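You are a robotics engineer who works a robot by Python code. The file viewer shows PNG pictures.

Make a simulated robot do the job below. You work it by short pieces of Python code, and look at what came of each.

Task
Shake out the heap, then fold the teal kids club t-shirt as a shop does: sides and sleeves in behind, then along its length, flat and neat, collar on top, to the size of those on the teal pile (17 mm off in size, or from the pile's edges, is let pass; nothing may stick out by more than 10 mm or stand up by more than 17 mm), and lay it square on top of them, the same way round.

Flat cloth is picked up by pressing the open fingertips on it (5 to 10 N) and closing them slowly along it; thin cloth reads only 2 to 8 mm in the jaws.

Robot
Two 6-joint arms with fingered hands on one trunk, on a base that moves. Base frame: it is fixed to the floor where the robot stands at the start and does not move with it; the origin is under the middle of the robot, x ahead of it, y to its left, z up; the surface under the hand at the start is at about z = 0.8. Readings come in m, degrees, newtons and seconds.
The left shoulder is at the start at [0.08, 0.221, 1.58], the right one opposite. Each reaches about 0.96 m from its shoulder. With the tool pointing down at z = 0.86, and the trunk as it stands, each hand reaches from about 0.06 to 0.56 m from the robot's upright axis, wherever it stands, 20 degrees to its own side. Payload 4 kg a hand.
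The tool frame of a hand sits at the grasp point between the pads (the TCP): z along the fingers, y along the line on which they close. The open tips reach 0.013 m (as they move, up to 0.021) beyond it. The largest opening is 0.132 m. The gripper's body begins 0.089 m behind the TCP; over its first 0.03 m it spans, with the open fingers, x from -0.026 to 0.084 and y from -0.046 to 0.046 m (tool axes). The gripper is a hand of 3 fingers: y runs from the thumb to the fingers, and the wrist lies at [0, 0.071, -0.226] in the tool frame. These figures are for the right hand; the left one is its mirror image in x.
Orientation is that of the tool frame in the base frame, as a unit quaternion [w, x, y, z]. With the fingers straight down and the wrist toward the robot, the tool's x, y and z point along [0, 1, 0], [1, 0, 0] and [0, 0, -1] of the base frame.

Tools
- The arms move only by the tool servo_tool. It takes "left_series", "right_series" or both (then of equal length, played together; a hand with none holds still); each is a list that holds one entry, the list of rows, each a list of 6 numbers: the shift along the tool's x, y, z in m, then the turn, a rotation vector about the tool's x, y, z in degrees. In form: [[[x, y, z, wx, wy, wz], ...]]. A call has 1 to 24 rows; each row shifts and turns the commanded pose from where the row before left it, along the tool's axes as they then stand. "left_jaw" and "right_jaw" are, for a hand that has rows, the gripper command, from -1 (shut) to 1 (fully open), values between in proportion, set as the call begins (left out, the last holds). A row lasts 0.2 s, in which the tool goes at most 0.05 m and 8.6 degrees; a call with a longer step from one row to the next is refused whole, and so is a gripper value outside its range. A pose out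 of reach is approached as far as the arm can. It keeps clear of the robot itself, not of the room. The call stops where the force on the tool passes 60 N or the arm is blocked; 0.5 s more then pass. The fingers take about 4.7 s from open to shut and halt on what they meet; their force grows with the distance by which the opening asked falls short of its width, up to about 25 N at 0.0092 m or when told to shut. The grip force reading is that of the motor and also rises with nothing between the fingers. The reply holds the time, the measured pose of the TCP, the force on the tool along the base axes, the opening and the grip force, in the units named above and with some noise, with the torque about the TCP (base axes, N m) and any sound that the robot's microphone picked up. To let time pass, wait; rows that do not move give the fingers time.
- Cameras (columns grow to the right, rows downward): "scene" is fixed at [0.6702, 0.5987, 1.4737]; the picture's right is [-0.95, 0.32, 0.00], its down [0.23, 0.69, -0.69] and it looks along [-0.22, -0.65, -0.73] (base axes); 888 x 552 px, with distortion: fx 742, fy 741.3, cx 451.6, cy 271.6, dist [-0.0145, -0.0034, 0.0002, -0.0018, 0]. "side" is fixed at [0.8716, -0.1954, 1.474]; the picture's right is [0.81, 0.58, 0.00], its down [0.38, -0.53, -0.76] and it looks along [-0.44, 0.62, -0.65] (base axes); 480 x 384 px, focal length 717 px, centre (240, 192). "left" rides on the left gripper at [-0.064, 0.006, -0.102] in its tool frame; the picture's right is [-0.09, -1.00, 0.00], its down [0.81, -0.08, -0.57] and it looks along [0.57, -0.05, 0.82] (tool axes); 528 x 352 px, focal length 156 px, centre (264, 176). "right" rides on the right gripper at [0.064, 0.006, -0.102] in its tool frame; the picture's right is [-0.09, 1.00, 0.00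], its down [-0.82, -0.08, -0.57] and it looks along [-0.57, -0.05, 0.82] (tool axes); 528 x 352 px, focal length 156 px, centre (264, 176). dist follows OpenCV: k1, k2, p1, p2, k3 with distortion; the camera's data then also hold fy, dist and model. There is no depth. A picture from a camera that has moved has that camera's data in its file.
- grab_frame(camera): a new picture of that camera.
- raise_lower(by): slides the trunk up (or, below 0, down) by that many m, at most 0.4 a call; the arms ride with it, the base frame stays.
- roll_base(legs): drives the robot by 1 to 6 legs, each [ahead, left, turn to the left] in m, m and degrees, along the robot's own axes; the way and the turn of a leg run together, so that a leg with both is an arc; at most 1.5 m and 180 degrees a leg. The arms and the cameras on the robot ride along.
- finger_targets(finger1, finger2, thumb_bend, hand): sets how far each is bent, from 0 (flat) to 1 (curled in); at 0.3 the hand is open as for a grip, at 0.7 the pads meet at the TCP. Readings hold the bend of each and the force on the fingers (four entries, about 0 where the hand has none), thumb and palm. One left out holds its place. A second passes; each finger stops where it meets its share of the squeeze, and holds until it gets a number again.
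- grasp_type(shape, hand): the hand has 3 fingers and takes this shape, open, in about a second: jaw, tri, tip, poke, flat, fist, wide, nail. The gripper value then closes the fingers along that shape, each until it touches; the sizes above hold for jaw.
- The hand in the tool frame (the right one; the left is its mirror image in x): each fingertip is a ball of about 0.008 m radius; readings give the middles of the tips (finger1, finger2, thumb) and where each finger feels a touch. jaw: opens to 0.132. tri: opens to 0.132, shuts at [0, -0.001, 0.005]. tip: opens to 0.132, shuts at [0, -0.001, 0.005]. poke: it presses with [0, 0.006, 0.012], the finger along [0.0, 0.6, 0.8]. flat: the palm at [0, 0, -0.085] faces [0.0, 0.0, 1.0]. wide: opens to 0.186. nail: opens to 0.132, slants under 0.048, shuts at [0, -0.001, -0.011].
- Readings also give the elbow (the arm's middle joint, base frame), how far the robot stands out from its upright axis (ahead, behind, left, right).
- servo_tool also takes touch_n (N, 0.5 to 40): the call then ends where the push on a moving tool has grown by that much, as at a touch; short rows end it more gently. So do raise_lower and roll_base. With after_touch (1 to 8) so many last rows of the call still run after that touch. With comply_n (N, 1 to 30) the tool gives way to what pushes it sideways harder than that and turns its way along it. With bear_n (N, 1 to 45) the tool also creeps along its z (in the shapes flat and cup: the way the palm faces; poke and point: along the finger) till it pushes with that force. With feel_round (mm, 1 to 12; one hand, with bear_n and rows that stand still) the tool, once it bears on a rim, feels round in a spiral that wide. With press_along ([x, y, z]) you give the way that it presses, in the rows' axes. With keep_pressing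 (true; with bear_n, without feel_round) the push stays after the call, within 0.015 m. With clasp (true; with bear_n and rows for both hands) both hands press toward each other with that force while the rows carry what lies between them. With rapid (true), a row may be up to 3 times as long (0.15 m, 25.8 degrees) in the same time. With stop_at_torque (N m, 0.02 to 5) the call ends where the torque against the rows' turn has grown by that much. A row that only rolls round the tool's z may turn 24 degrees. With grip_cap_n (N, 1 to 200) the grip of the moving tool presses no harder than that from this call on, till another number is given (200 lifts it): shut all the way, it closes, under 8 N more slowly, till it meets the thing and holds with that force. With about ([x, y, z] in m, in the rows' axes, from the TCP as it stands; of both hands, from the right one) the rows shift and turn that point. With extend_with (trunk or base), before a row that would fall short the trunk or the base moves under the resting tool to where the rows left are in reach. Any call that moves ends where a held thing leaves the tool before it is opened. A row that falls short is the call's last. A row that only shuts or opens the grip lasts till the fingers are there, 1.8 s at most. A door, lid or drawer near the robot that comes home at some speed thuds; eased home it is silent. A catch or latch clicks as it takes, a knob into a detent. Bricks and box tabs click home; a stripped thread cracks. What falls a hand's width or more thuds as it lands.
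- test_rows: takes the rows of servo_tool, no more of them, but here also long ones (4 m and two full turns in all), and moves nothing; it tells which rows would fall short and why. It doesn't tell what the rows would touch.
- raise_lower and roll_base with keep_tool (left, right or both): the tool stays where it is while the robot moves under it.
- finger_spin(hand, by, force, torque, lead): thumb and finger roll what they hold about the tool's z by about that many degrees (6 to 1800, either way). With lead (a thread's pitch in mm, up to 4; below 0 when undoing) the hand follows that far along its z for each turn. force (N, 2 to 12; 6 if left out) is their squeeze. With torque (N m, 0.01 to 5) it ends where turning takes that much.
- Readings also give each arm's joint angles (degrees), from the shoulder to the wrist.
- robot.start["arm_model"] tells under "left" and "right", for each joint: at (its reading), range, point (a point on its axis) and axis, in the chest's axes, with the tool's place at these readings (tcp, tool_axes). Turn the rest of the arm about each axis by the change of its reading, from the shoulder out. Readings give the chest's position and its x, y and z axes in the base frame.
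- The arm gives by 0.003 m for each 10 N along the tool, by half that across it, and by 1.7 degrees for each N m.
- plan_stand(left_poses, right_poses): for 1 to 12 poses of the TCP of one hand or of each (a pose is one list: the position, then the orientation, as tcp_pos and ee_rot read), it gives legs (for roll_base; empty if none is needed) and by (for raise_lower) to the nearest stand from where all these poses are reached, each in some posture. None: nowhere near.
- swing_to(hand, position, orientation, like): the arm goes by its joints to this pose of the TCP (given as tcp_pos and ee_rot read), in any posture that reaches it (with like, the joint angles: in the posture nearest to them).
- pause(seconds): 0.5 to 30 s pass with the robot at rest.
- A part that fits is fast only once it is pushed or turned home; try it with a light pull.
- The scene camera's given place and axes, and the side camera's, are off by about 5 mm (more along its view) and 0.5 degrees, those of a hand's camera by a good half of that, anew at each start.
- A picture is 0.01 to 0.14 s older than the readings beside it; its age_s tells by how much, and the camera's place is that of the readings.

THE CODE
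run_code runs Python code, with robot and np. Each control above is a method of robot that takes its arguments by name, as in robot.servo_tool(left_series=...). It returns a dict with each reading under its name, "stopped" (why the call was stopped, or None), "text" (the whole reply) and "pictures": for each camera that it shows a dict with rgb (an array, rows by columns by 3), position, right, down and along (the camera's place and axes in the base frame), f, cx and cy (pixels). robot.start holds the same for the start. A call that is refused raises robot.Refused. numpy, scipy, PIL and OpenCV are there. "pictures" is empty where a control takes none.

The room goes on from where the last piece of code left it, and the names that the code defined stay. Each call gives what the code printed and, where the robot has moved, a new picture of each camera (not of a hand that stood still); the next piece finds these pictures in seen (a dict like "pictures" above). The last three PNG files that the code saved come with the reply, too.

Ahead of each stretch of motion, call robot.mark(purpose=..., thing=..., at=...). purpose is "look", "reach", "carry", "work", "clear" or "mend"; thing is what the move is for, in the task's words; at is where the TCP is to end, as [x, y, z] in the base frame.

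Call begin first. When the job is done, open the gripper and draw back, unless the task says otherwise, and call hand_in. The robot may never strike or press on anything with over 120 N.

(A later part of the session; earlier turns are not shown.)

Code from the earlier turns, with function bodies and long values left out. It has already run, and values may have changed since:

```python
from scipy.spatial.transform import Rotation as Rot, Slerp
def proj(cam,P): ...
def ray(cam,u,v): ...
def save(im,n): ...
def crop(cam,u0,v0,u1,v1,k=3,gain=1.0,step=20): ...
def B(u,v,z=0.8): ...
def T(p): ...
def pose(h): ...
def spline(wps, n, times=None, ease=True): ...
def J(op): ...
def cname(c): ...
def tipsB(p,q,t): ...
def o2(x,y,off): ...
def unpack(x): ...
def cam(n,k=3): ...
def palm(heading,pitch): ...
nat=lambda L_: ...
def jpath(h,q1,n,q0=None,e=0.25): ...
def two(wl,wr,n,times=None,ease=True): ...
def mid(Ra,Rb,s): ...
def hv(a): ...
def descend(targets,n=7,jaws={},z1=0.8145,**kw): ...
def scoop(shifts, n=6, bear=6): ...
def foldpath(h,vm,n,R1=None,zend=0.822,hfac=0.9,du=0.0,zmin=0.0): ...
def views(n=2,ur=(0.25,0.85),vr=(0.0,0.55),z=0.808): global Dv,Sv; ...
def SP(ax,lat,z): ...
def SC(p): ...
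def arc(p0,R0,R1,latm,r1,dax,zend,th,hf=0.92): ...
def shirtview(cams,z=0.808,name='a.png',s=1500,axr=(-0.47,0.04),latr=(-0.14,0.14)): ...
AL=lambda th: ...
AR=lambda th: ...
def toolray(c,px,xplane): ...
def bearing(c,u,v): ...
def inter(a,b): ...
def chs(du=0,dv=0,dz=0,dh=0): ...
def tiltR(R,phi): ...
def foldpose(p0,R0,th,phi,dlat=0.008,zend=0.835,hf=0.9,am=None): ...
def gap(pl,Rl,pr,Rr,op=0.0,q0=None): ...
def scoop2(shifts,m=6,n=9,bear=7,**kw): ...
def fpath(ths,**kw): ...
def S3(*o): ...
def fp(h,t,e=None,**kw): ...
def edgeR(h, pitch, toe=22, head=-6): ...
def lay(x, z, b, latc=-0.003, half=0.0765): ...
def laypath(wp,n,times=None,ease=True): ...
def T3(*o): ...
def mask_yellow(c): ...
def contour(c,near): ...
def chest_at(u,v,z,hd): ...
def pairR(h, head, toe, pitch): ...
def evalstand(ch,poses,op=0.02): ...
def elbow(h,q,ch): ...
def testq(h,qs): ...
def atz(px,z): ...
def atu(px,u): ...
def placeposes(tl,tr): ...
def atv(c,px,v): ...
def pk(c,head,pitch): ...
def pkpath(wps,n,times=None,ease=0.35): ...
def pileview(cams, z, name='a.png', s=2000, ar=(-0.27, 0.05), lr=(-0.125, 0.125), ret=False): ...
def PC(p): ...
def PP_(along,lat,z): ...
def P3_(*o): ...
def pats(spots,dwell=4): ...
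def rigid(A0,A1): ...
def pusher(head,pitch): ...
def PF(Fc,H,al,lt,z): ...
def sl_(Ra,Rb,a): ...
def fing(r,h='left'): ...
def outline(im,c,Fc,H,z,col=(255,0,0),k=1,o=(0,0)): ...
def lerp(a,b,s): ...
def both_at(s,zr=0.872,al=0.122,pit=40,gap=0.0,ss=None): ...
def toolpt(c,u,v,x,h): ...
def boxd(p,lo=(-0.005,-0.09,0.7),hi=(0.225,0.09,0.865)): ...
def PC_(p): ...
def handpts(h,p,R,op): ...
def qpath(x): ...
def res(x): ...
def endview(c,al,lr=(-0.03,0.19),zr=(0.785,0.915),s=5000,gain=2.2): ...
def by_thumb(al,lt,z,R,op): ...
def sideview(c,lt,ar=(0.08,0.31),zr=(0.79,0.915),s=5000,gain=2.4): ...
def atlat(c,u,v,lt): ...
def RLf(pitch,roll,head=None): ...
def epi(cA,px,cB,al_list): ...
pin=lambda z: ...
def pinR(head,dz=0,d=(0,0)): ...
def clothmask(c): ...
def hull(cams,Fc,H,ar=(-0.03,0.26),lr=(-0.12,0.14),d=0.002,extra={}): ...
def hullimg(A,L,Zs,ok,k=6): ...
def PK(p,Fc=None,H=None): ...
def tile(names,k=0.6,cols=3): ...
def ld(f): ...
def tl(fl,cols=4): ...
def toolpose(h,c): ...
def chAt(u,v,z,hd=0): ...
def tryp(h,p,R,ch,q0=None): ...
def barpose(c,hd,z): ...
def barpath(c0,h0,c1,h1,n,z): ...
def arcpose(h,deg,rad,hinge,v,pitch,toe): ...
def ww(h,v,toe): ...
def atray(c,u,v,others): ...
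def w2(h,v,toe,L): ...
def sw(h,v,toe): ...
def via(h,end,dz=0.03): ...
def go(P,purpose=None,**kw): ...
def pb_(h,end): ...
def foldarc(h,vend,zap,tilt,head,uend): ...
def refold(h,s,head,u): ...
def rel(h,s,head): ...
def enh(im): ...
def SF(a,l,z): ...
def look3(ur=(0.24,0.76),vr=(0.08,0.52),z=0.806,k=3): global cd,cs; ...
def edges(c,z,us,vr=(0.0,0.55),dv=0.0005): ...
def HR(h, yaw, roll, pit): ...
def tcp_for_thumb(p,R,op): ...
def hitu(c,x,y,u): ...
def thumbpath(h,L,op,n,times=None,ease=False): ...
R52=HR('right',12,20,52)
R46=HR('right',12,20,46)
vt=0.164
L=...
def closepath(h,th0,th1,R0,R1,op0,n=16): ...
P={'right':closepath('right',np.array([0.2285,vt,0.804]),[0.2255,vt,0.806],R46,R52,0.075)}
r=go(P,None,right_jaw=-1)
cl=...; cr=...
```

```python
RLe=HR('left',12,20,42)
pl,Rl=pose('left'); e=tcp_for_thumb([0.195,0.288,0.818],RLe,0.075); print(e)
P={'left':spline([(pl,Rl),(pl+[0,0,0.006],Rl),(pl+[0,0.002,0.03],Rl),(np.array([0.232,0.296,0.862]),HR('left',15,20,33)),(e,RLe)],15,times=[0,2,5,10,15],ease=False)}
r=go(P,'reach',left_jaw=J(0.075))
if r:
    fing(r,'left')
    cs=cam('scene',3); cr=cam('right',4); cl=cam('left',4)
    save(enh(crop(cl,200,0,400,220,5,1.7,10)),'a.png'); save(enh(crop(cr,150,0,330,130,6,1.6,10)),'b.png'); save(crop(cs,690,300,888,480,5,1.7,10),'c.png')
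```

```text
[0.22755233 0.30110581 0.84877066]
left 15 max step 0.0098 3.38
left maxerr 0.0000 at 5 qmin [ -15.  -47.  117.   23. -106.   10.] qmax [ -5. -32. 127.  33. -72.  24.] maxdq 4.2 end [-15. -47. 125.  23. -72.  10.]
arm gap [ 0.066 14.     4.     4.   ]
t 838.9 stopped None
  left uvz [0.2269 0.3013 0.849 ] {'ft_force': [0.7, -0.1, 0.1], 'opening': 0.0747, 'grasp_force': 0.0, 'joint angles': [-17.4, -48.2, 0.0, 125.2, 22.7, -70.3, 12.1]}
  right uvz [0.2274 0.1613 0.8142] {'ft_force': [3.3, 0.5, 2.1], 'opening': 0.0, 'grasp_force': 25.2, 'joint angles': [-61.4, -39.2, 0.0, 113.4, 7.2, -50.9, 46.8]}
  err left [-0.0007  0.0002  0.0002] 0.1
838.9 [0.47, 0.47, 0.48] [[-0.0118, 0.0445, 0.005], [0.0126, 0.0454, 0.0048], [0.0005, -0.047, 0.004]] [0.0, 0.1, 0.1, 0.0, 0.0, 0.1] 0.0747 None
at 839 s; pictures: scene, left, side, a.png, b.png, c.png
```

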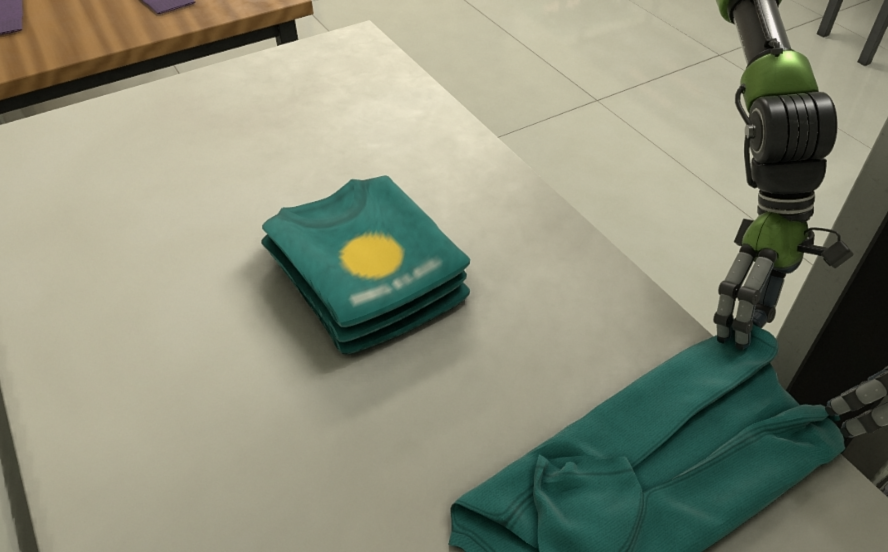

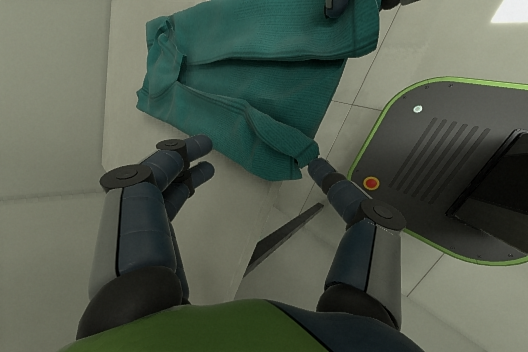

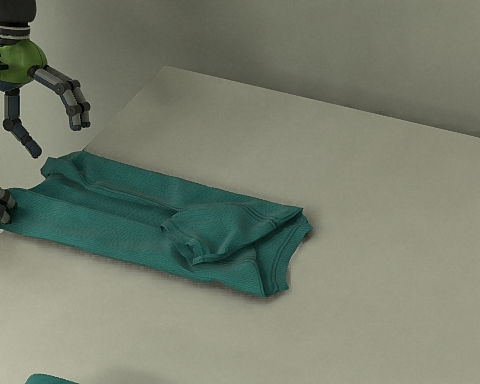

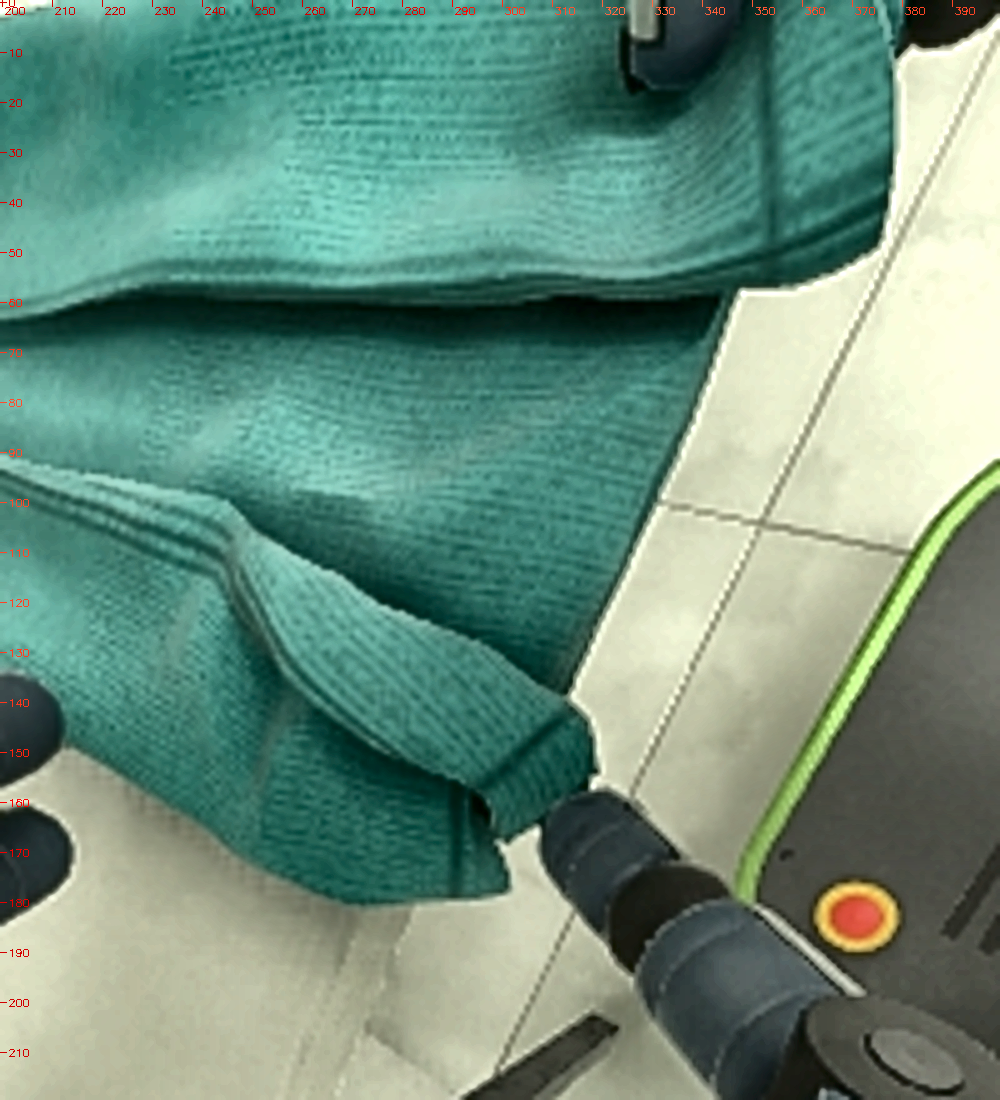

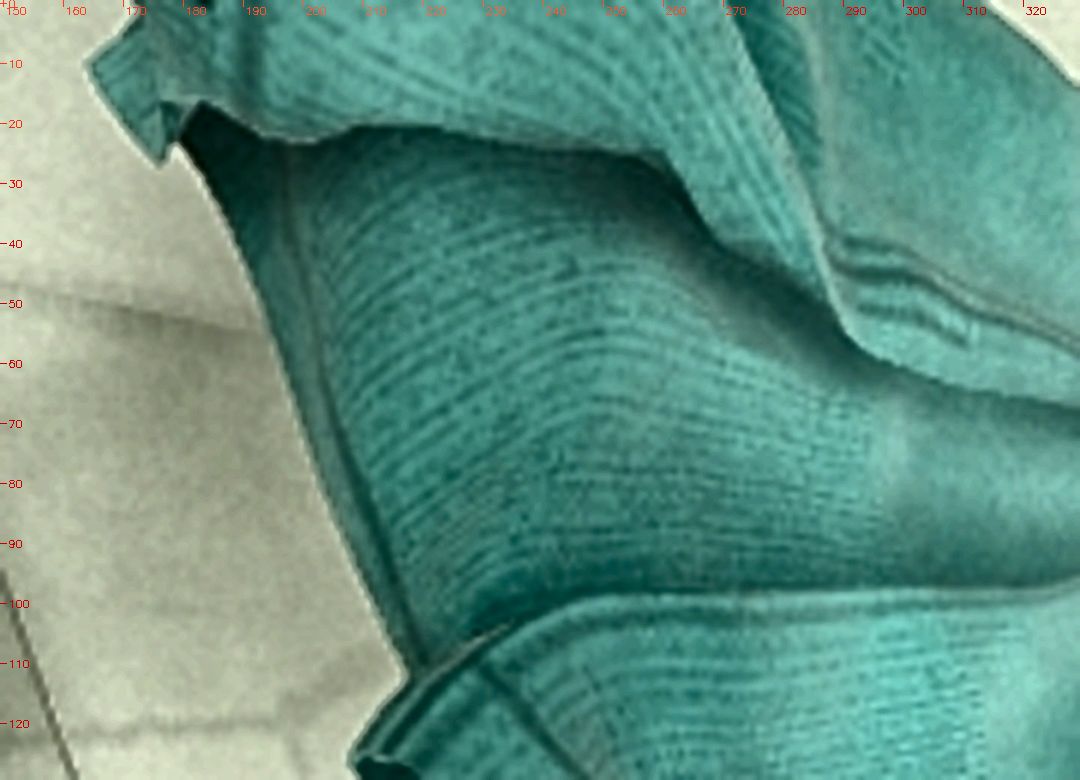

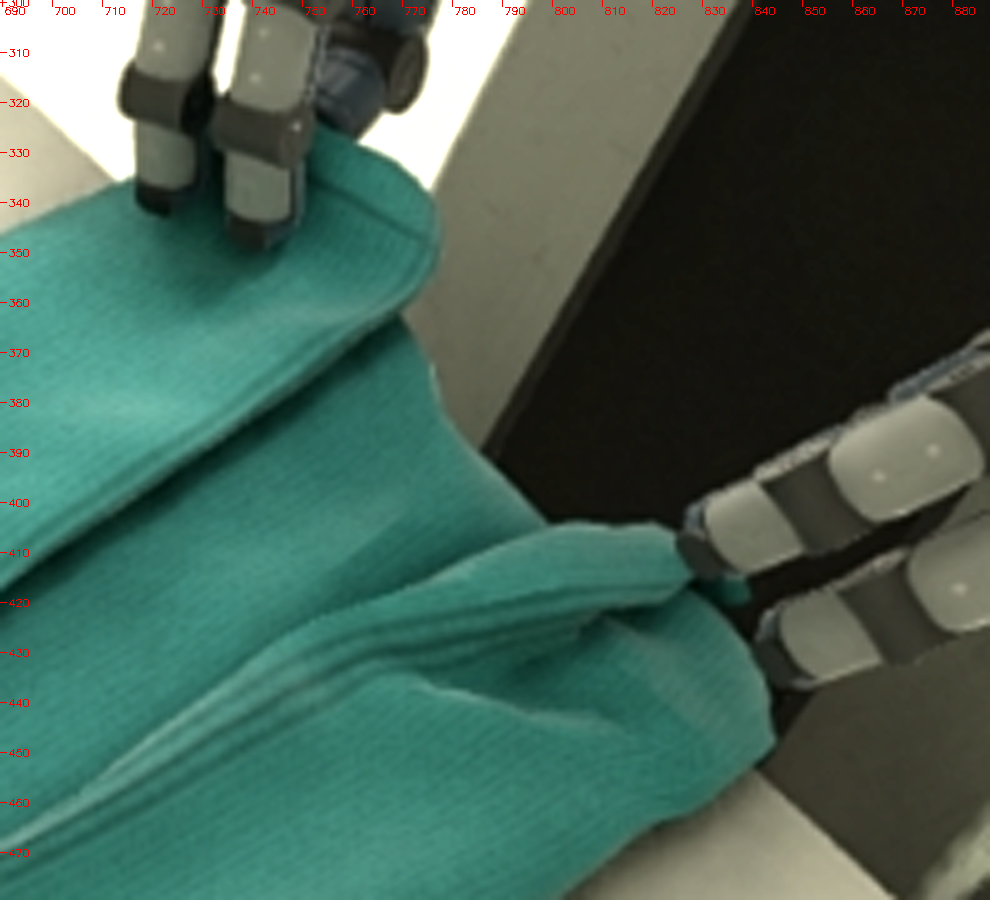

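```python
print('tb1',T3((cl,319,154),(cr,176,27)),'tb2',T3((cl,299.5,168),(cr,164,10)))
for px in [(179,23),(186,34),(195,60),(203,85),(217,113)]:
    print(px,[(hitu(cr,*px,u)[1:],proj(cl,B(*hitu(cr,*px,u))).round(0)) for u in (0.208,0.216,0.224,0.232)])
print([hitu(cl,301.5,178,u) for u in (0.21,0.218,0.226)])
```

```text
tb1 (array([0.2144, 0.2784, 0.7692]), [2.1, 3.6]) tb2 (array([0.2273, 0.306 , 0.7486]), [4.5, 8.0])
(179, 23) [(array([0.2634, 0.7922]), array([324., 138.])), (array([0.2756, 0.7771]), array([315., 149.])), (array([0.2878, 0.7621]), array([308., 158.])), (array([0.3  , 0.747]), array([303., 165.]))]
(186, 34) [(array([0.2541, 0.797 ]), array([327., 127.])), (array([0.265 , 0.7826]), array([318., 139.])), (array([0.2759, 0.7682]), array([311., 148.])), (array([0.2869, 0.7538]), array([305., 155.]))]
(195, 60) [(array([0.238 , 0.7989]), array([335., 108.])), (array([0.2467, 0.7848]), array([325., 120.])), (array([0.2554, 0.7706]), array([318., 130.])), (array([0.264 , 0.7565]), array([312., 137.]))]
(203, 85) [(array([0.2223, 0.7999]), array([344.,  89.])), (array([0.2288, 0.786 ]), array([334., 101.])), (array([0.2353, 0.772 ]), array([326., 110.])), (array([0.2419, 0.758 ]), array([320., 118.]))]
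(217, 113) [(array([0.202 , 0.8074]), array([355.,  56.])), (array([0.2057, 0.7944]), array([344.,  69.])), (array([0.2094, 0.7815]), array([336.,  80.])), (array([0.2132, 0.7685]), array([329.,  88.]))]
[array([0.21  , 0.306 , 0.7972]), array([0.218 , 0.3113, 0.772 ]), array([0.226 , 0.3167, 0.7468])]
at 839 s; pictures: none, as the robot has not moved
```

```python
L46=HR('left',12,18,46); vl=0.289
L=[([0.190,vl,0.80],HR('left',12,19,44)),([0.193,vl,0.765],L46),([0.204,vl,0.745],L46),([0.223,vl,0.742],L46),([0.2305,vl,0.752],L46),([0.229,vl,0.768],L46),([0.2285,vl,0.79],L46),([0.2275,vl,0.804],L46)]
P={'left':thumbpath('left',L,0.11,22,times=[0,6,9,11,13,15,17,20,22])}
for p,R in P['left']: print((p+R@[0,-0.064,0.004]).round(3),(p+R@[0.012,0.063,0.005]).round(3),end=' ; ')
r=go(P,'reach',left_jaw=J(0.11))
if r:
    fing(r,'left'); print(r.get('left_touch'))
    cs=cam('scene',3); cr=cam('right',4); cl=cam('left',4)
    save(enh(crop(cl,200,0,420,220,5,1.7,10)),'a.png'); save(enh(crop(cr,130,0,330,130,6,1.6,10)),'b.png'); save(crop(cs,690,300,888,480,5,1.7,10),'c.png')
```

```text
[0.183 0.285 0.807] [0.279 0.329 0.879] ; [0.185 0.286 0.806] [0.28  0.33  0.879] ; [0.186 0.287 0.805] [0.282 0.331 0.878] ; [0.188 0.288 0.804] [0.282 0.332 0.878] ; [0.189 0.289 0.802] [0.283 0.332 0.876] ; [0.19  0.289 0.8  ] [0.284 0.332 0.875] ; [0.191 0.289 0.792] [0.284 0.332 0.868] ; [0.192 0.289 0.778] [0.283 0.332 0.856] ; [0.193 0.289 0.765] [0.284 0.332 0.844] ; [0.197 0.289 0.753] [0.288 0.332 0.832] ; [0.204 0.289 0.745] [0.295 0.332 0.824] ; [0.214 0.289 0.743] [0.304 0.332 0.822] ; [0.223 0.289 0.742] [0.314 0.332 0.821] ; [0.228 0.289 0.745] [0.319 0.332 0.824] ; [0.23  0.289 0.752] [0.321 0.332 0.831] ; [0.23  0.289 0.76 ] [0.32  0.332 0.838] ; [0.229 0.289 0.768] [0.32  0.332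 0.847] ; [0.229 0.289 0.776] [0.319 0.332 0.854] ; [0.229 0.289 0.783] [0.319 0.332 0.862] ; [0.228 0.289 0.79 ] [0.319 0.332 0.869] ; [0.228 0.289 0.797] [0.319 0.332 0.876] ; [0.227 0.289 0.804] [0.318 0.332 0.883] ; left 22 max step 0.0133 0.75
left maxerr 0.0000 at 4 qmin [-20. -47. 111.  20. -71.   6.] qmax [-13. -40. 125.  23. -60.  13.] maxdq 3.1 end [-13. -43. 123.  20. -71.   9.]
arm gap [0.056 8.    4.    4.   ]
t 843.8 stopped None
  left uvz [0.2712 0.3063 0.8489] {'ft_force': [0.6, 0.0, -0.4], 'opening': 0.1093, 'grasp_force': 0.1, 'joint angles': [-13.6, -43.4, 0.0, 123.2, 20.3, -70.7, 9.9]}
  right uvz [0.2274 0.1612 0.8137] {'ft_force': [3.4, 0.5, 2.8], 'opening': 0.0, 'grasp_force': 25.4, 'joint angles': [-61.5, -39.2, 0.0, 113.3, 7.1, -50.8, 46.9]}
  err left [ 0.0012 -0.      0.0001] 0.3
843.8 [0.37, 0.37, 0.37] [[-0.0122, 0.0619, 0.006], [0.0118, 0.0627, 0.0048], [0.0, -0.0633, 0.0041]] [0.1, 0.0, 0.0, 0.0, 0.0, 0.1] 0.1093 None
None
at 844 s; pictures: scene, left, side, a.png, b.png, c.png
```

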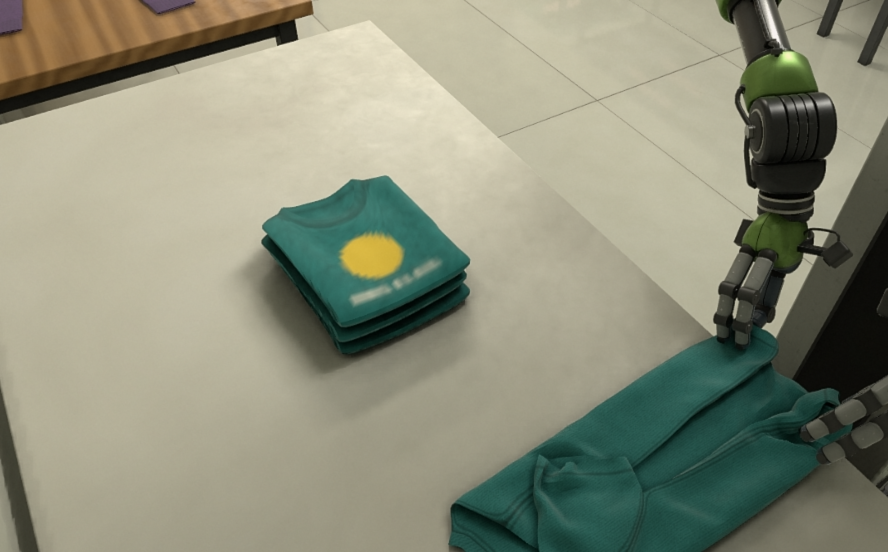

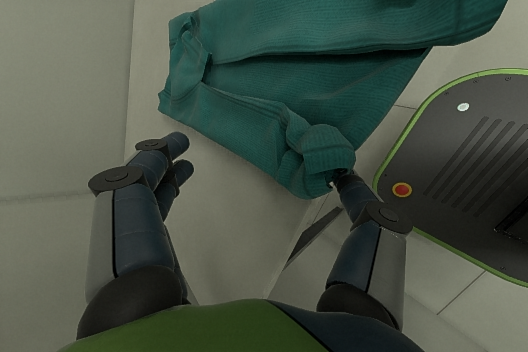

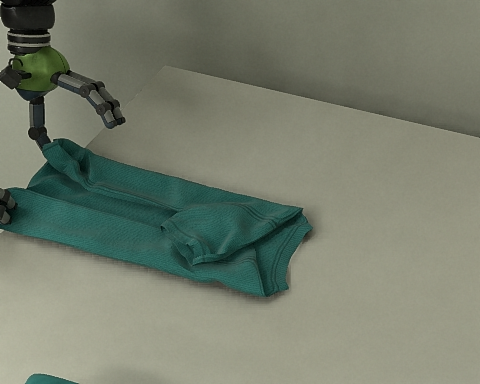

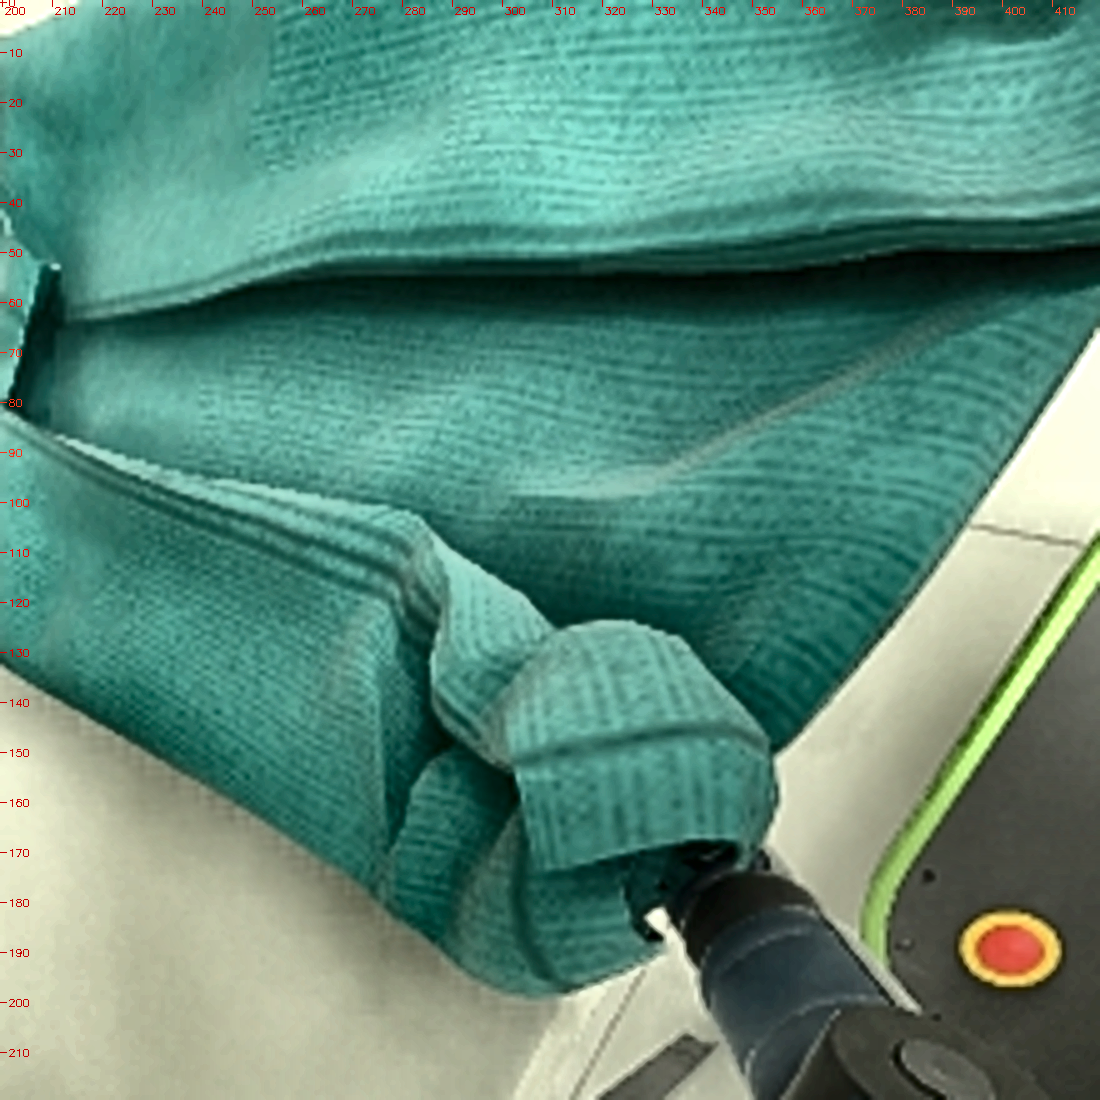

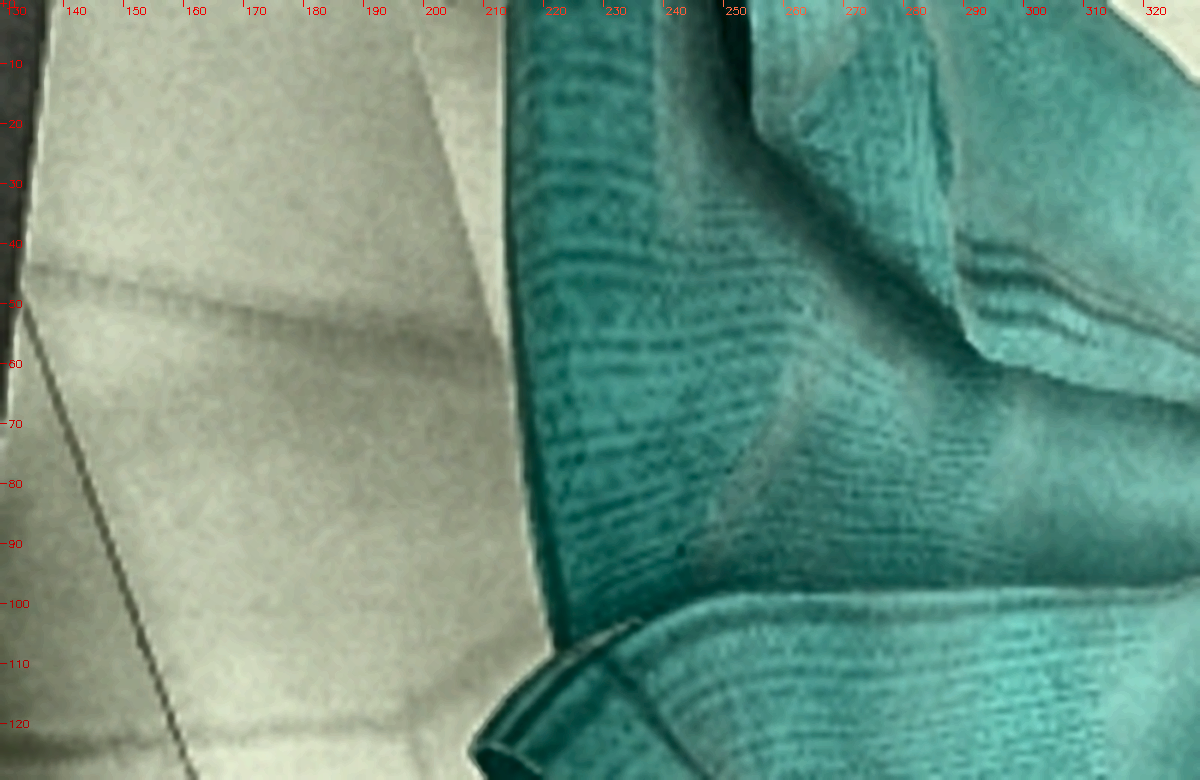

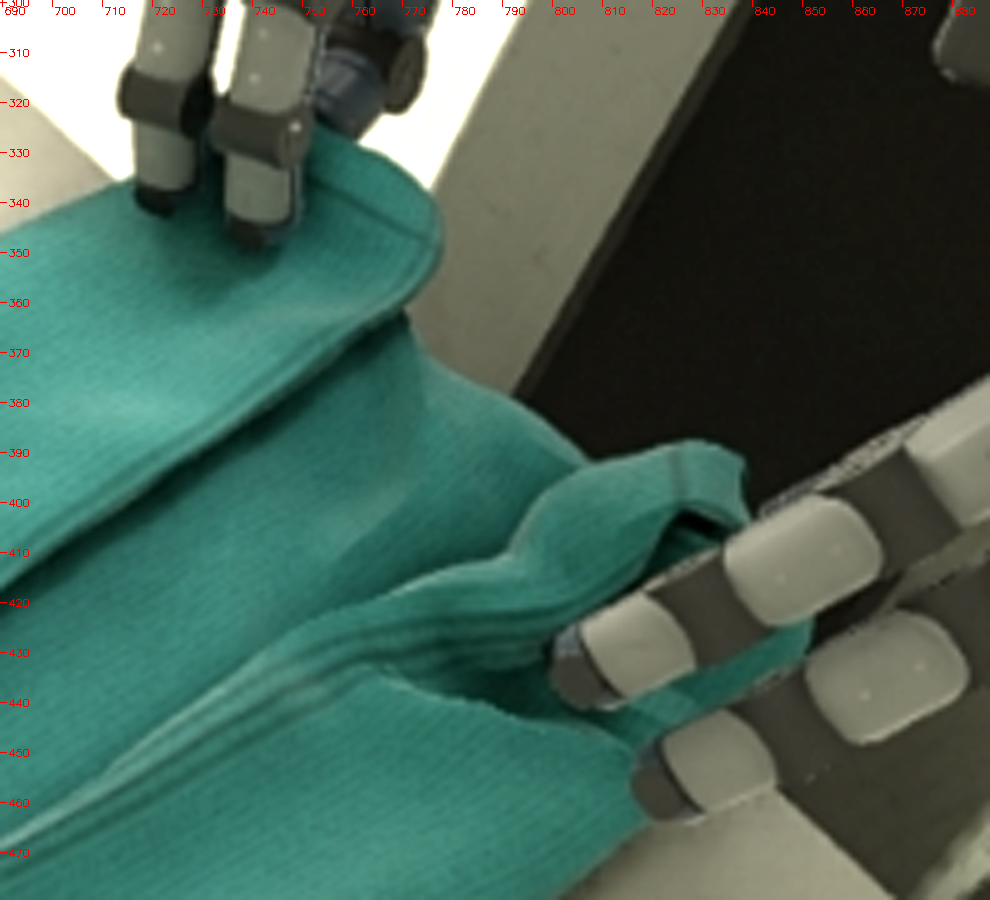

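```python
out=[]
for i in range(1,14):
    op=max(0.04,0.11-0.0056*i); s=min(1,i/10)
    out.append((tcp_for_thumb(np.array([0.2275,vl,0.804])+s*np.array([-0.015,0.002,-0.001]),L46,op),L46))
r=go({'left':out},'reach',left_jaw=J(0.04))
if r:
    fing(r,'left')
    cs=cam('scene',3); cr=cam('right',4); cl=cam('left',4)
    save(enh(crop(cl,190,40,400,240,5,1.7,10)),'a.png'); save(enh(crop(cr,130,0,330,130,6,1.6,10)),'b.png'); save(crop(cs,690,300,888,480,5,1.7,10),'c.png')
```

```text
left 13 max step 0.0051 0.26
left maxerr 0.0000 at 9 qmin [-27. -47. 120.  19. -70.  10.] qmax [-14. -43. 123.  20. -60.  21.] maxdq 1.5 end [-27. -47. 120.  19. -60.  21.]
arm gap [ 0.05 12.    4.    4.  ]
t 846.8 stopped None
  left uvz [0.2304 0.2995 0.8238] {'ft_force': [1.2, 0.0, -0.1], 'opening': 0.0398, 'grasp_force': 0.0, 'joint angles': [-29.8, -47.4, 0.0, 119.7, 18.1, -58.2, 24.2]}
  right uvz [0.2274 0.1613 0.8138] {'ft_force': [3.2, 0.5, 2.8], 'opening': 0.0, 'grasp_force': 24.7, 'joint angles': [-61.5, -39.2, 0.0, 113.3, 7.1, -50.8, 46.9]}
  err left [ 0.0002  0.0001 -0.001 ] 0.4
846.8 [0.58, 0.58, 0.58] [[-0.0119, 0.0279, 0.0045], [0.0122, 0.0276, 0.0051], [0.0005, -0.0293, 0.0032]] [0.0, 0.0, 0.2, 0.0, 0.0, 0.0] 0.0398 None
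at 847 s; pictures: scene, left, side, a.png, b.png, c.png
```

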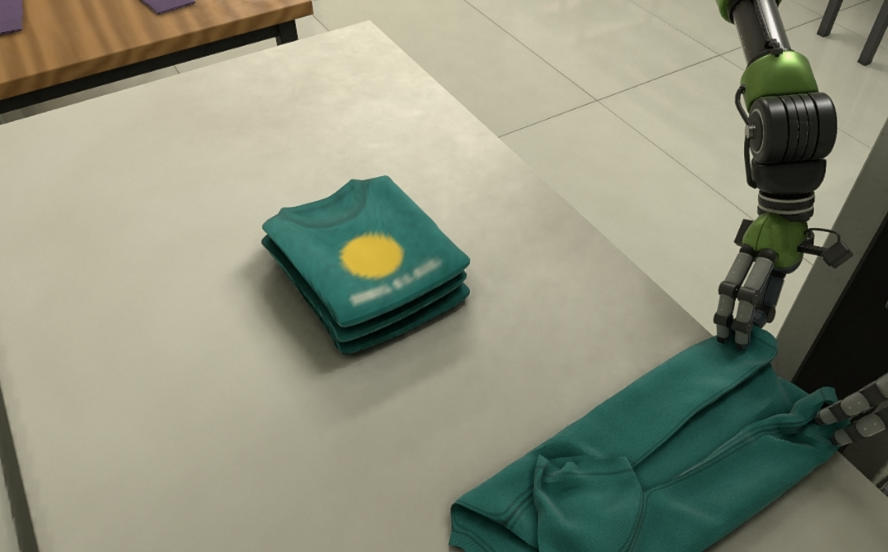

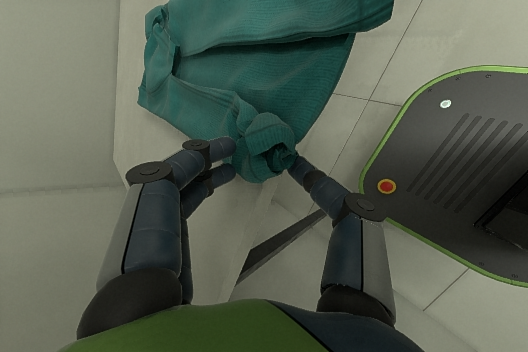

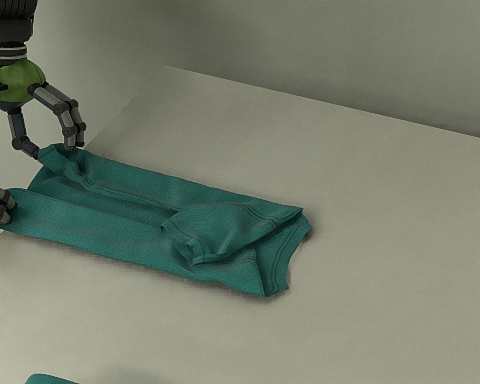

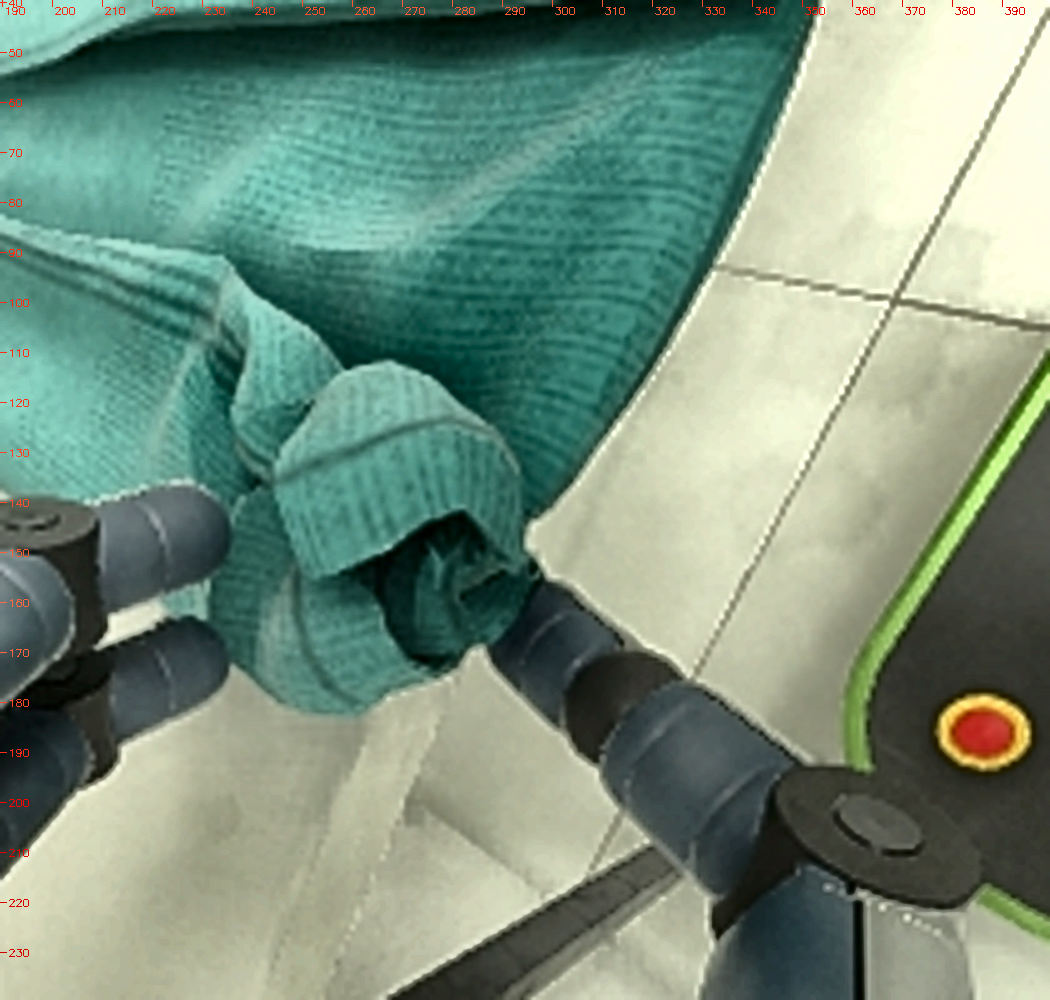

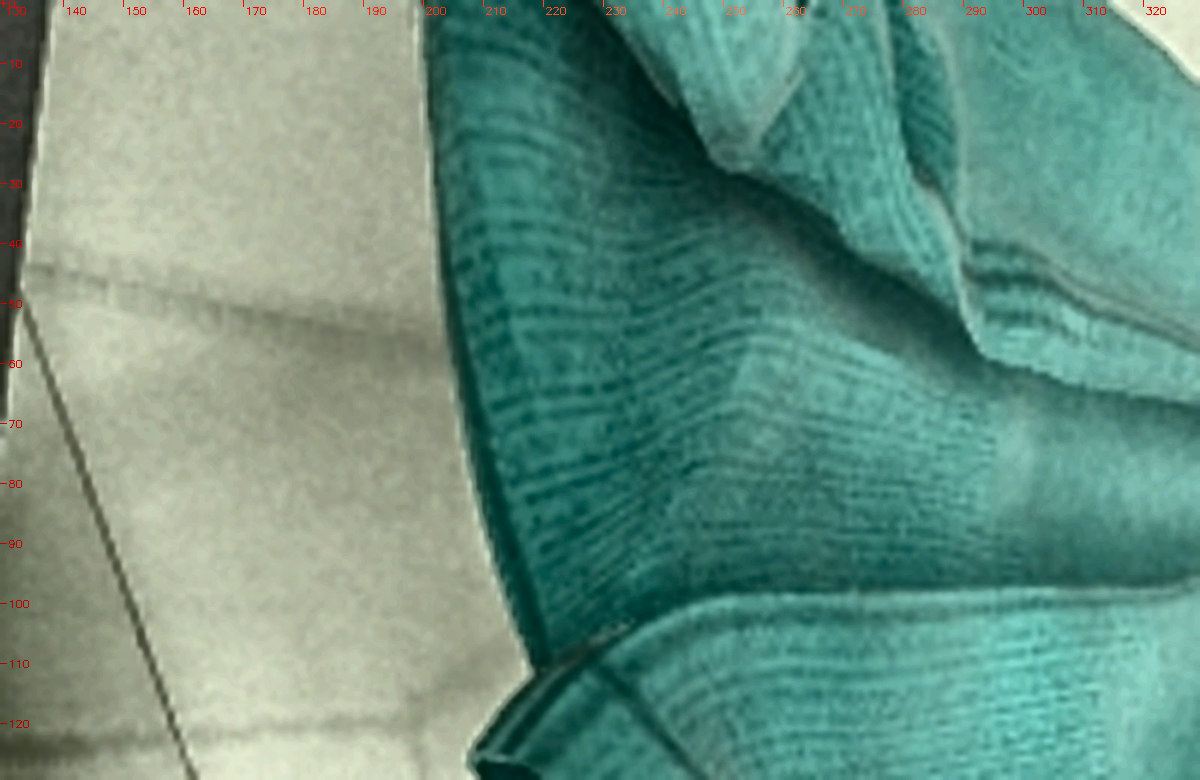

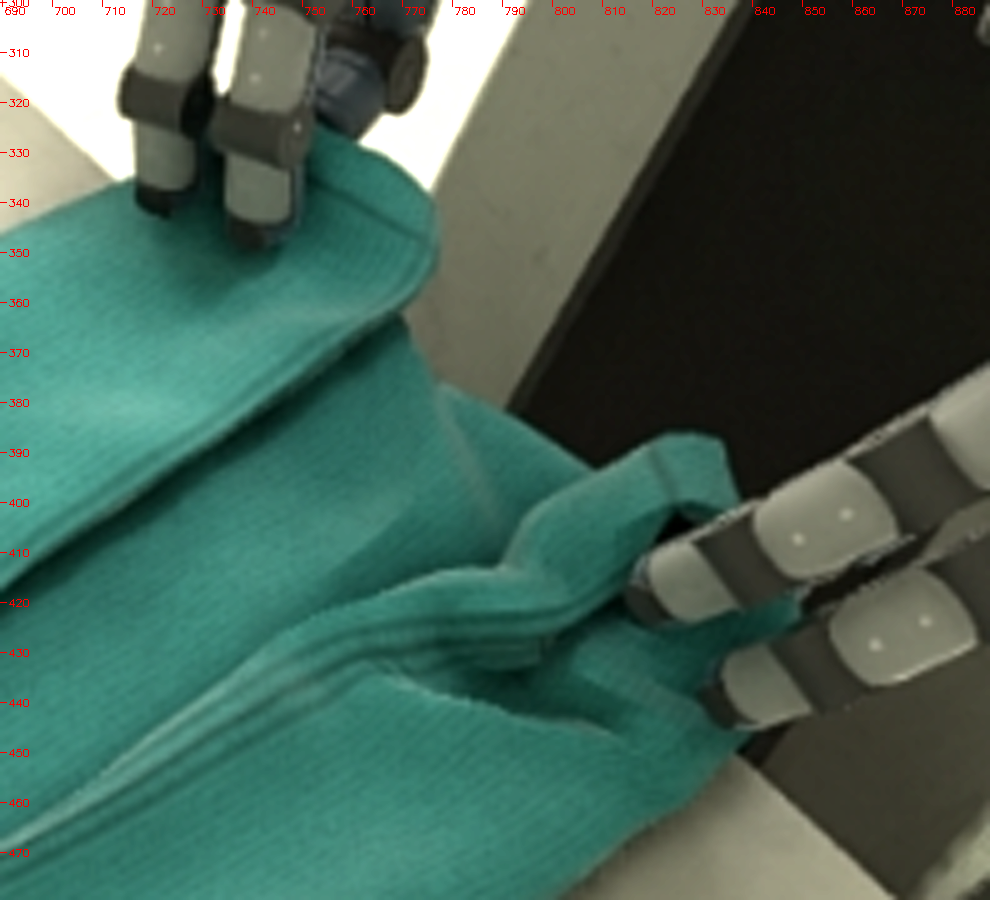

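```python
th=np.array([0.2125,vl+0.002,0.803])
P={'left':closepath('left',th,th+[0.005,0.002,0.002],L46,L46,0.04,n=10)}
r=go(P,None,left_jaw=-1); fing(r,'left')
pl,Rl=pose('left'); pr,Rr=pose('right')
wl=[(pl,Rl),(np.array([0.232,0.295,0.85]),HR('left',12,19,46))]
wr=[(pr,Rr),(np.array([0.243,0.160,0.85]),HR('right',12,19,46))]
r=go(two(wl,wr,6),'work')
if r:
    fing(r,'left'); fing(r,'right')
    cs=cam('scene',3); cr=cam('right',4); cl=cam('left',4); cd=cam('side',3)
    save(np.hstack([enh(crop(cl,170,0,400,240,3,1.9,20)),enh(crop(cr,130,0,360,240,3,1.9,20))]),'a.png'); save(crop(cd,0,110,330,310,4,1.6,20),'b.png'); save(crop(cs,660,270,888,480,5,1.7,10),'c.png')
```

```text
left 10 max step 0.0024 0.39
left maxerr 0.0000 at 7 qmin [-35. -47. 117.  17. -59.  22.] qmax [-28. -47. 119.  19. -55.  28.] maxdq 2.5 end [-35. -47. 117.  17. -55.  28.]
arm gap [0.042 7.    4.    4.   ]
t 849.3 stopped None
  left uvz [0.219  0.2961 0.8133] {'ft_force': [1.5, 0.2, -0.2], 'opening': 0.0, 'grasp_force': 25.1, 'joint angles': [-37.6, -47.8, 0.0, 117.9, 16.5, -54.0, 31.2]}
  right uvz [0.2274 0.1613 0.8137] {'ft_force': [3.4, 0.6, 2.8], 'opening': 0.0, 'grasp_force': 25.6, 'joint angles': [-61.5, -39.2, 0.0, 113.3, 7.1, -50.8, 46.9]}
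  err left [-0.0006  0.0003  0.001 ] 0.1
849.3 [0.7, 0.71, 0.7] [[-0.0116, 0.0068, 0.0067], [0.0118, 0.0045, 0.0047], [0.0001, -0.006, 0.0046]] [0.1, 0.1, 0.0, 0.0, 0.0, 0.0] 0.0 None
left 6 max step 0.0084 0.19
right 6 max step 0.0085 1.23
left maxerr 0.0000 at 0 qmin [-33. -48. 118.  18. -63.  21.] qmax [-26. -47. 124.  19. -56.  27.] maxdq 4.4 end [-26. -48. 124.  19. -63.  21.]
right maxerr 0.0000 at 0 qmin [-58. -39. 114.   9. -67.  35.] qmax [-48. -38. 121.  15. -53.  43.] maxdq 3.7 end [-48. -38. 121.  15. -67.  35.]
arm gap [0.041 3.    4.    4.   ]
t 851.1 stopped None
  left uvz [0.2322 0.2944 0.8489] {'ft_force': [0.6, -0.3, -0.6], 'opening': 0.0, 'grasp_force': 24.6, 'joint angles': [-29.3, -48.5, 0.0, 124.3, 18.6, -61.6, 23.3]}
  right uvz [0.2429 0.16   0.8498] {'ft_force': [2.0, 0.5, -0.3], 'opening': 0.0, 'grasp_force': 24.7, 'joint angles': [-49.3, -38.4, 0.0, 121.2, 14.9, -65.3, 35.5]}
  err left [ 0.0002 -0.0006 -0.0011] 0.1
  err right [-0.0001 -0.     -0.0002] 0.4
851.1 [0.7, 0.71, 0.7] [[-0.0116, 0.0068, 0.0067], [0.0117, 0.0038, 0.0049], [0.0001, -0.006, 0.0046]] [0.0, 0.0, 0.0, 0.0, 0.0, 0.0] 0.0 None
851.1 [0.7, 0.7, 0.7] [[0.0121, 0.0066, 0.0066], [-0.0125, 0.0065, 0.0056], [-0.0009, -0.0086, 0.0053]] [0.1, 0.1, 0.1, 0.1, 0.0, 0.0] 0.0 None
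at 851 s; pictures: scene, right, left, side, a.png, b.png, c.png
```

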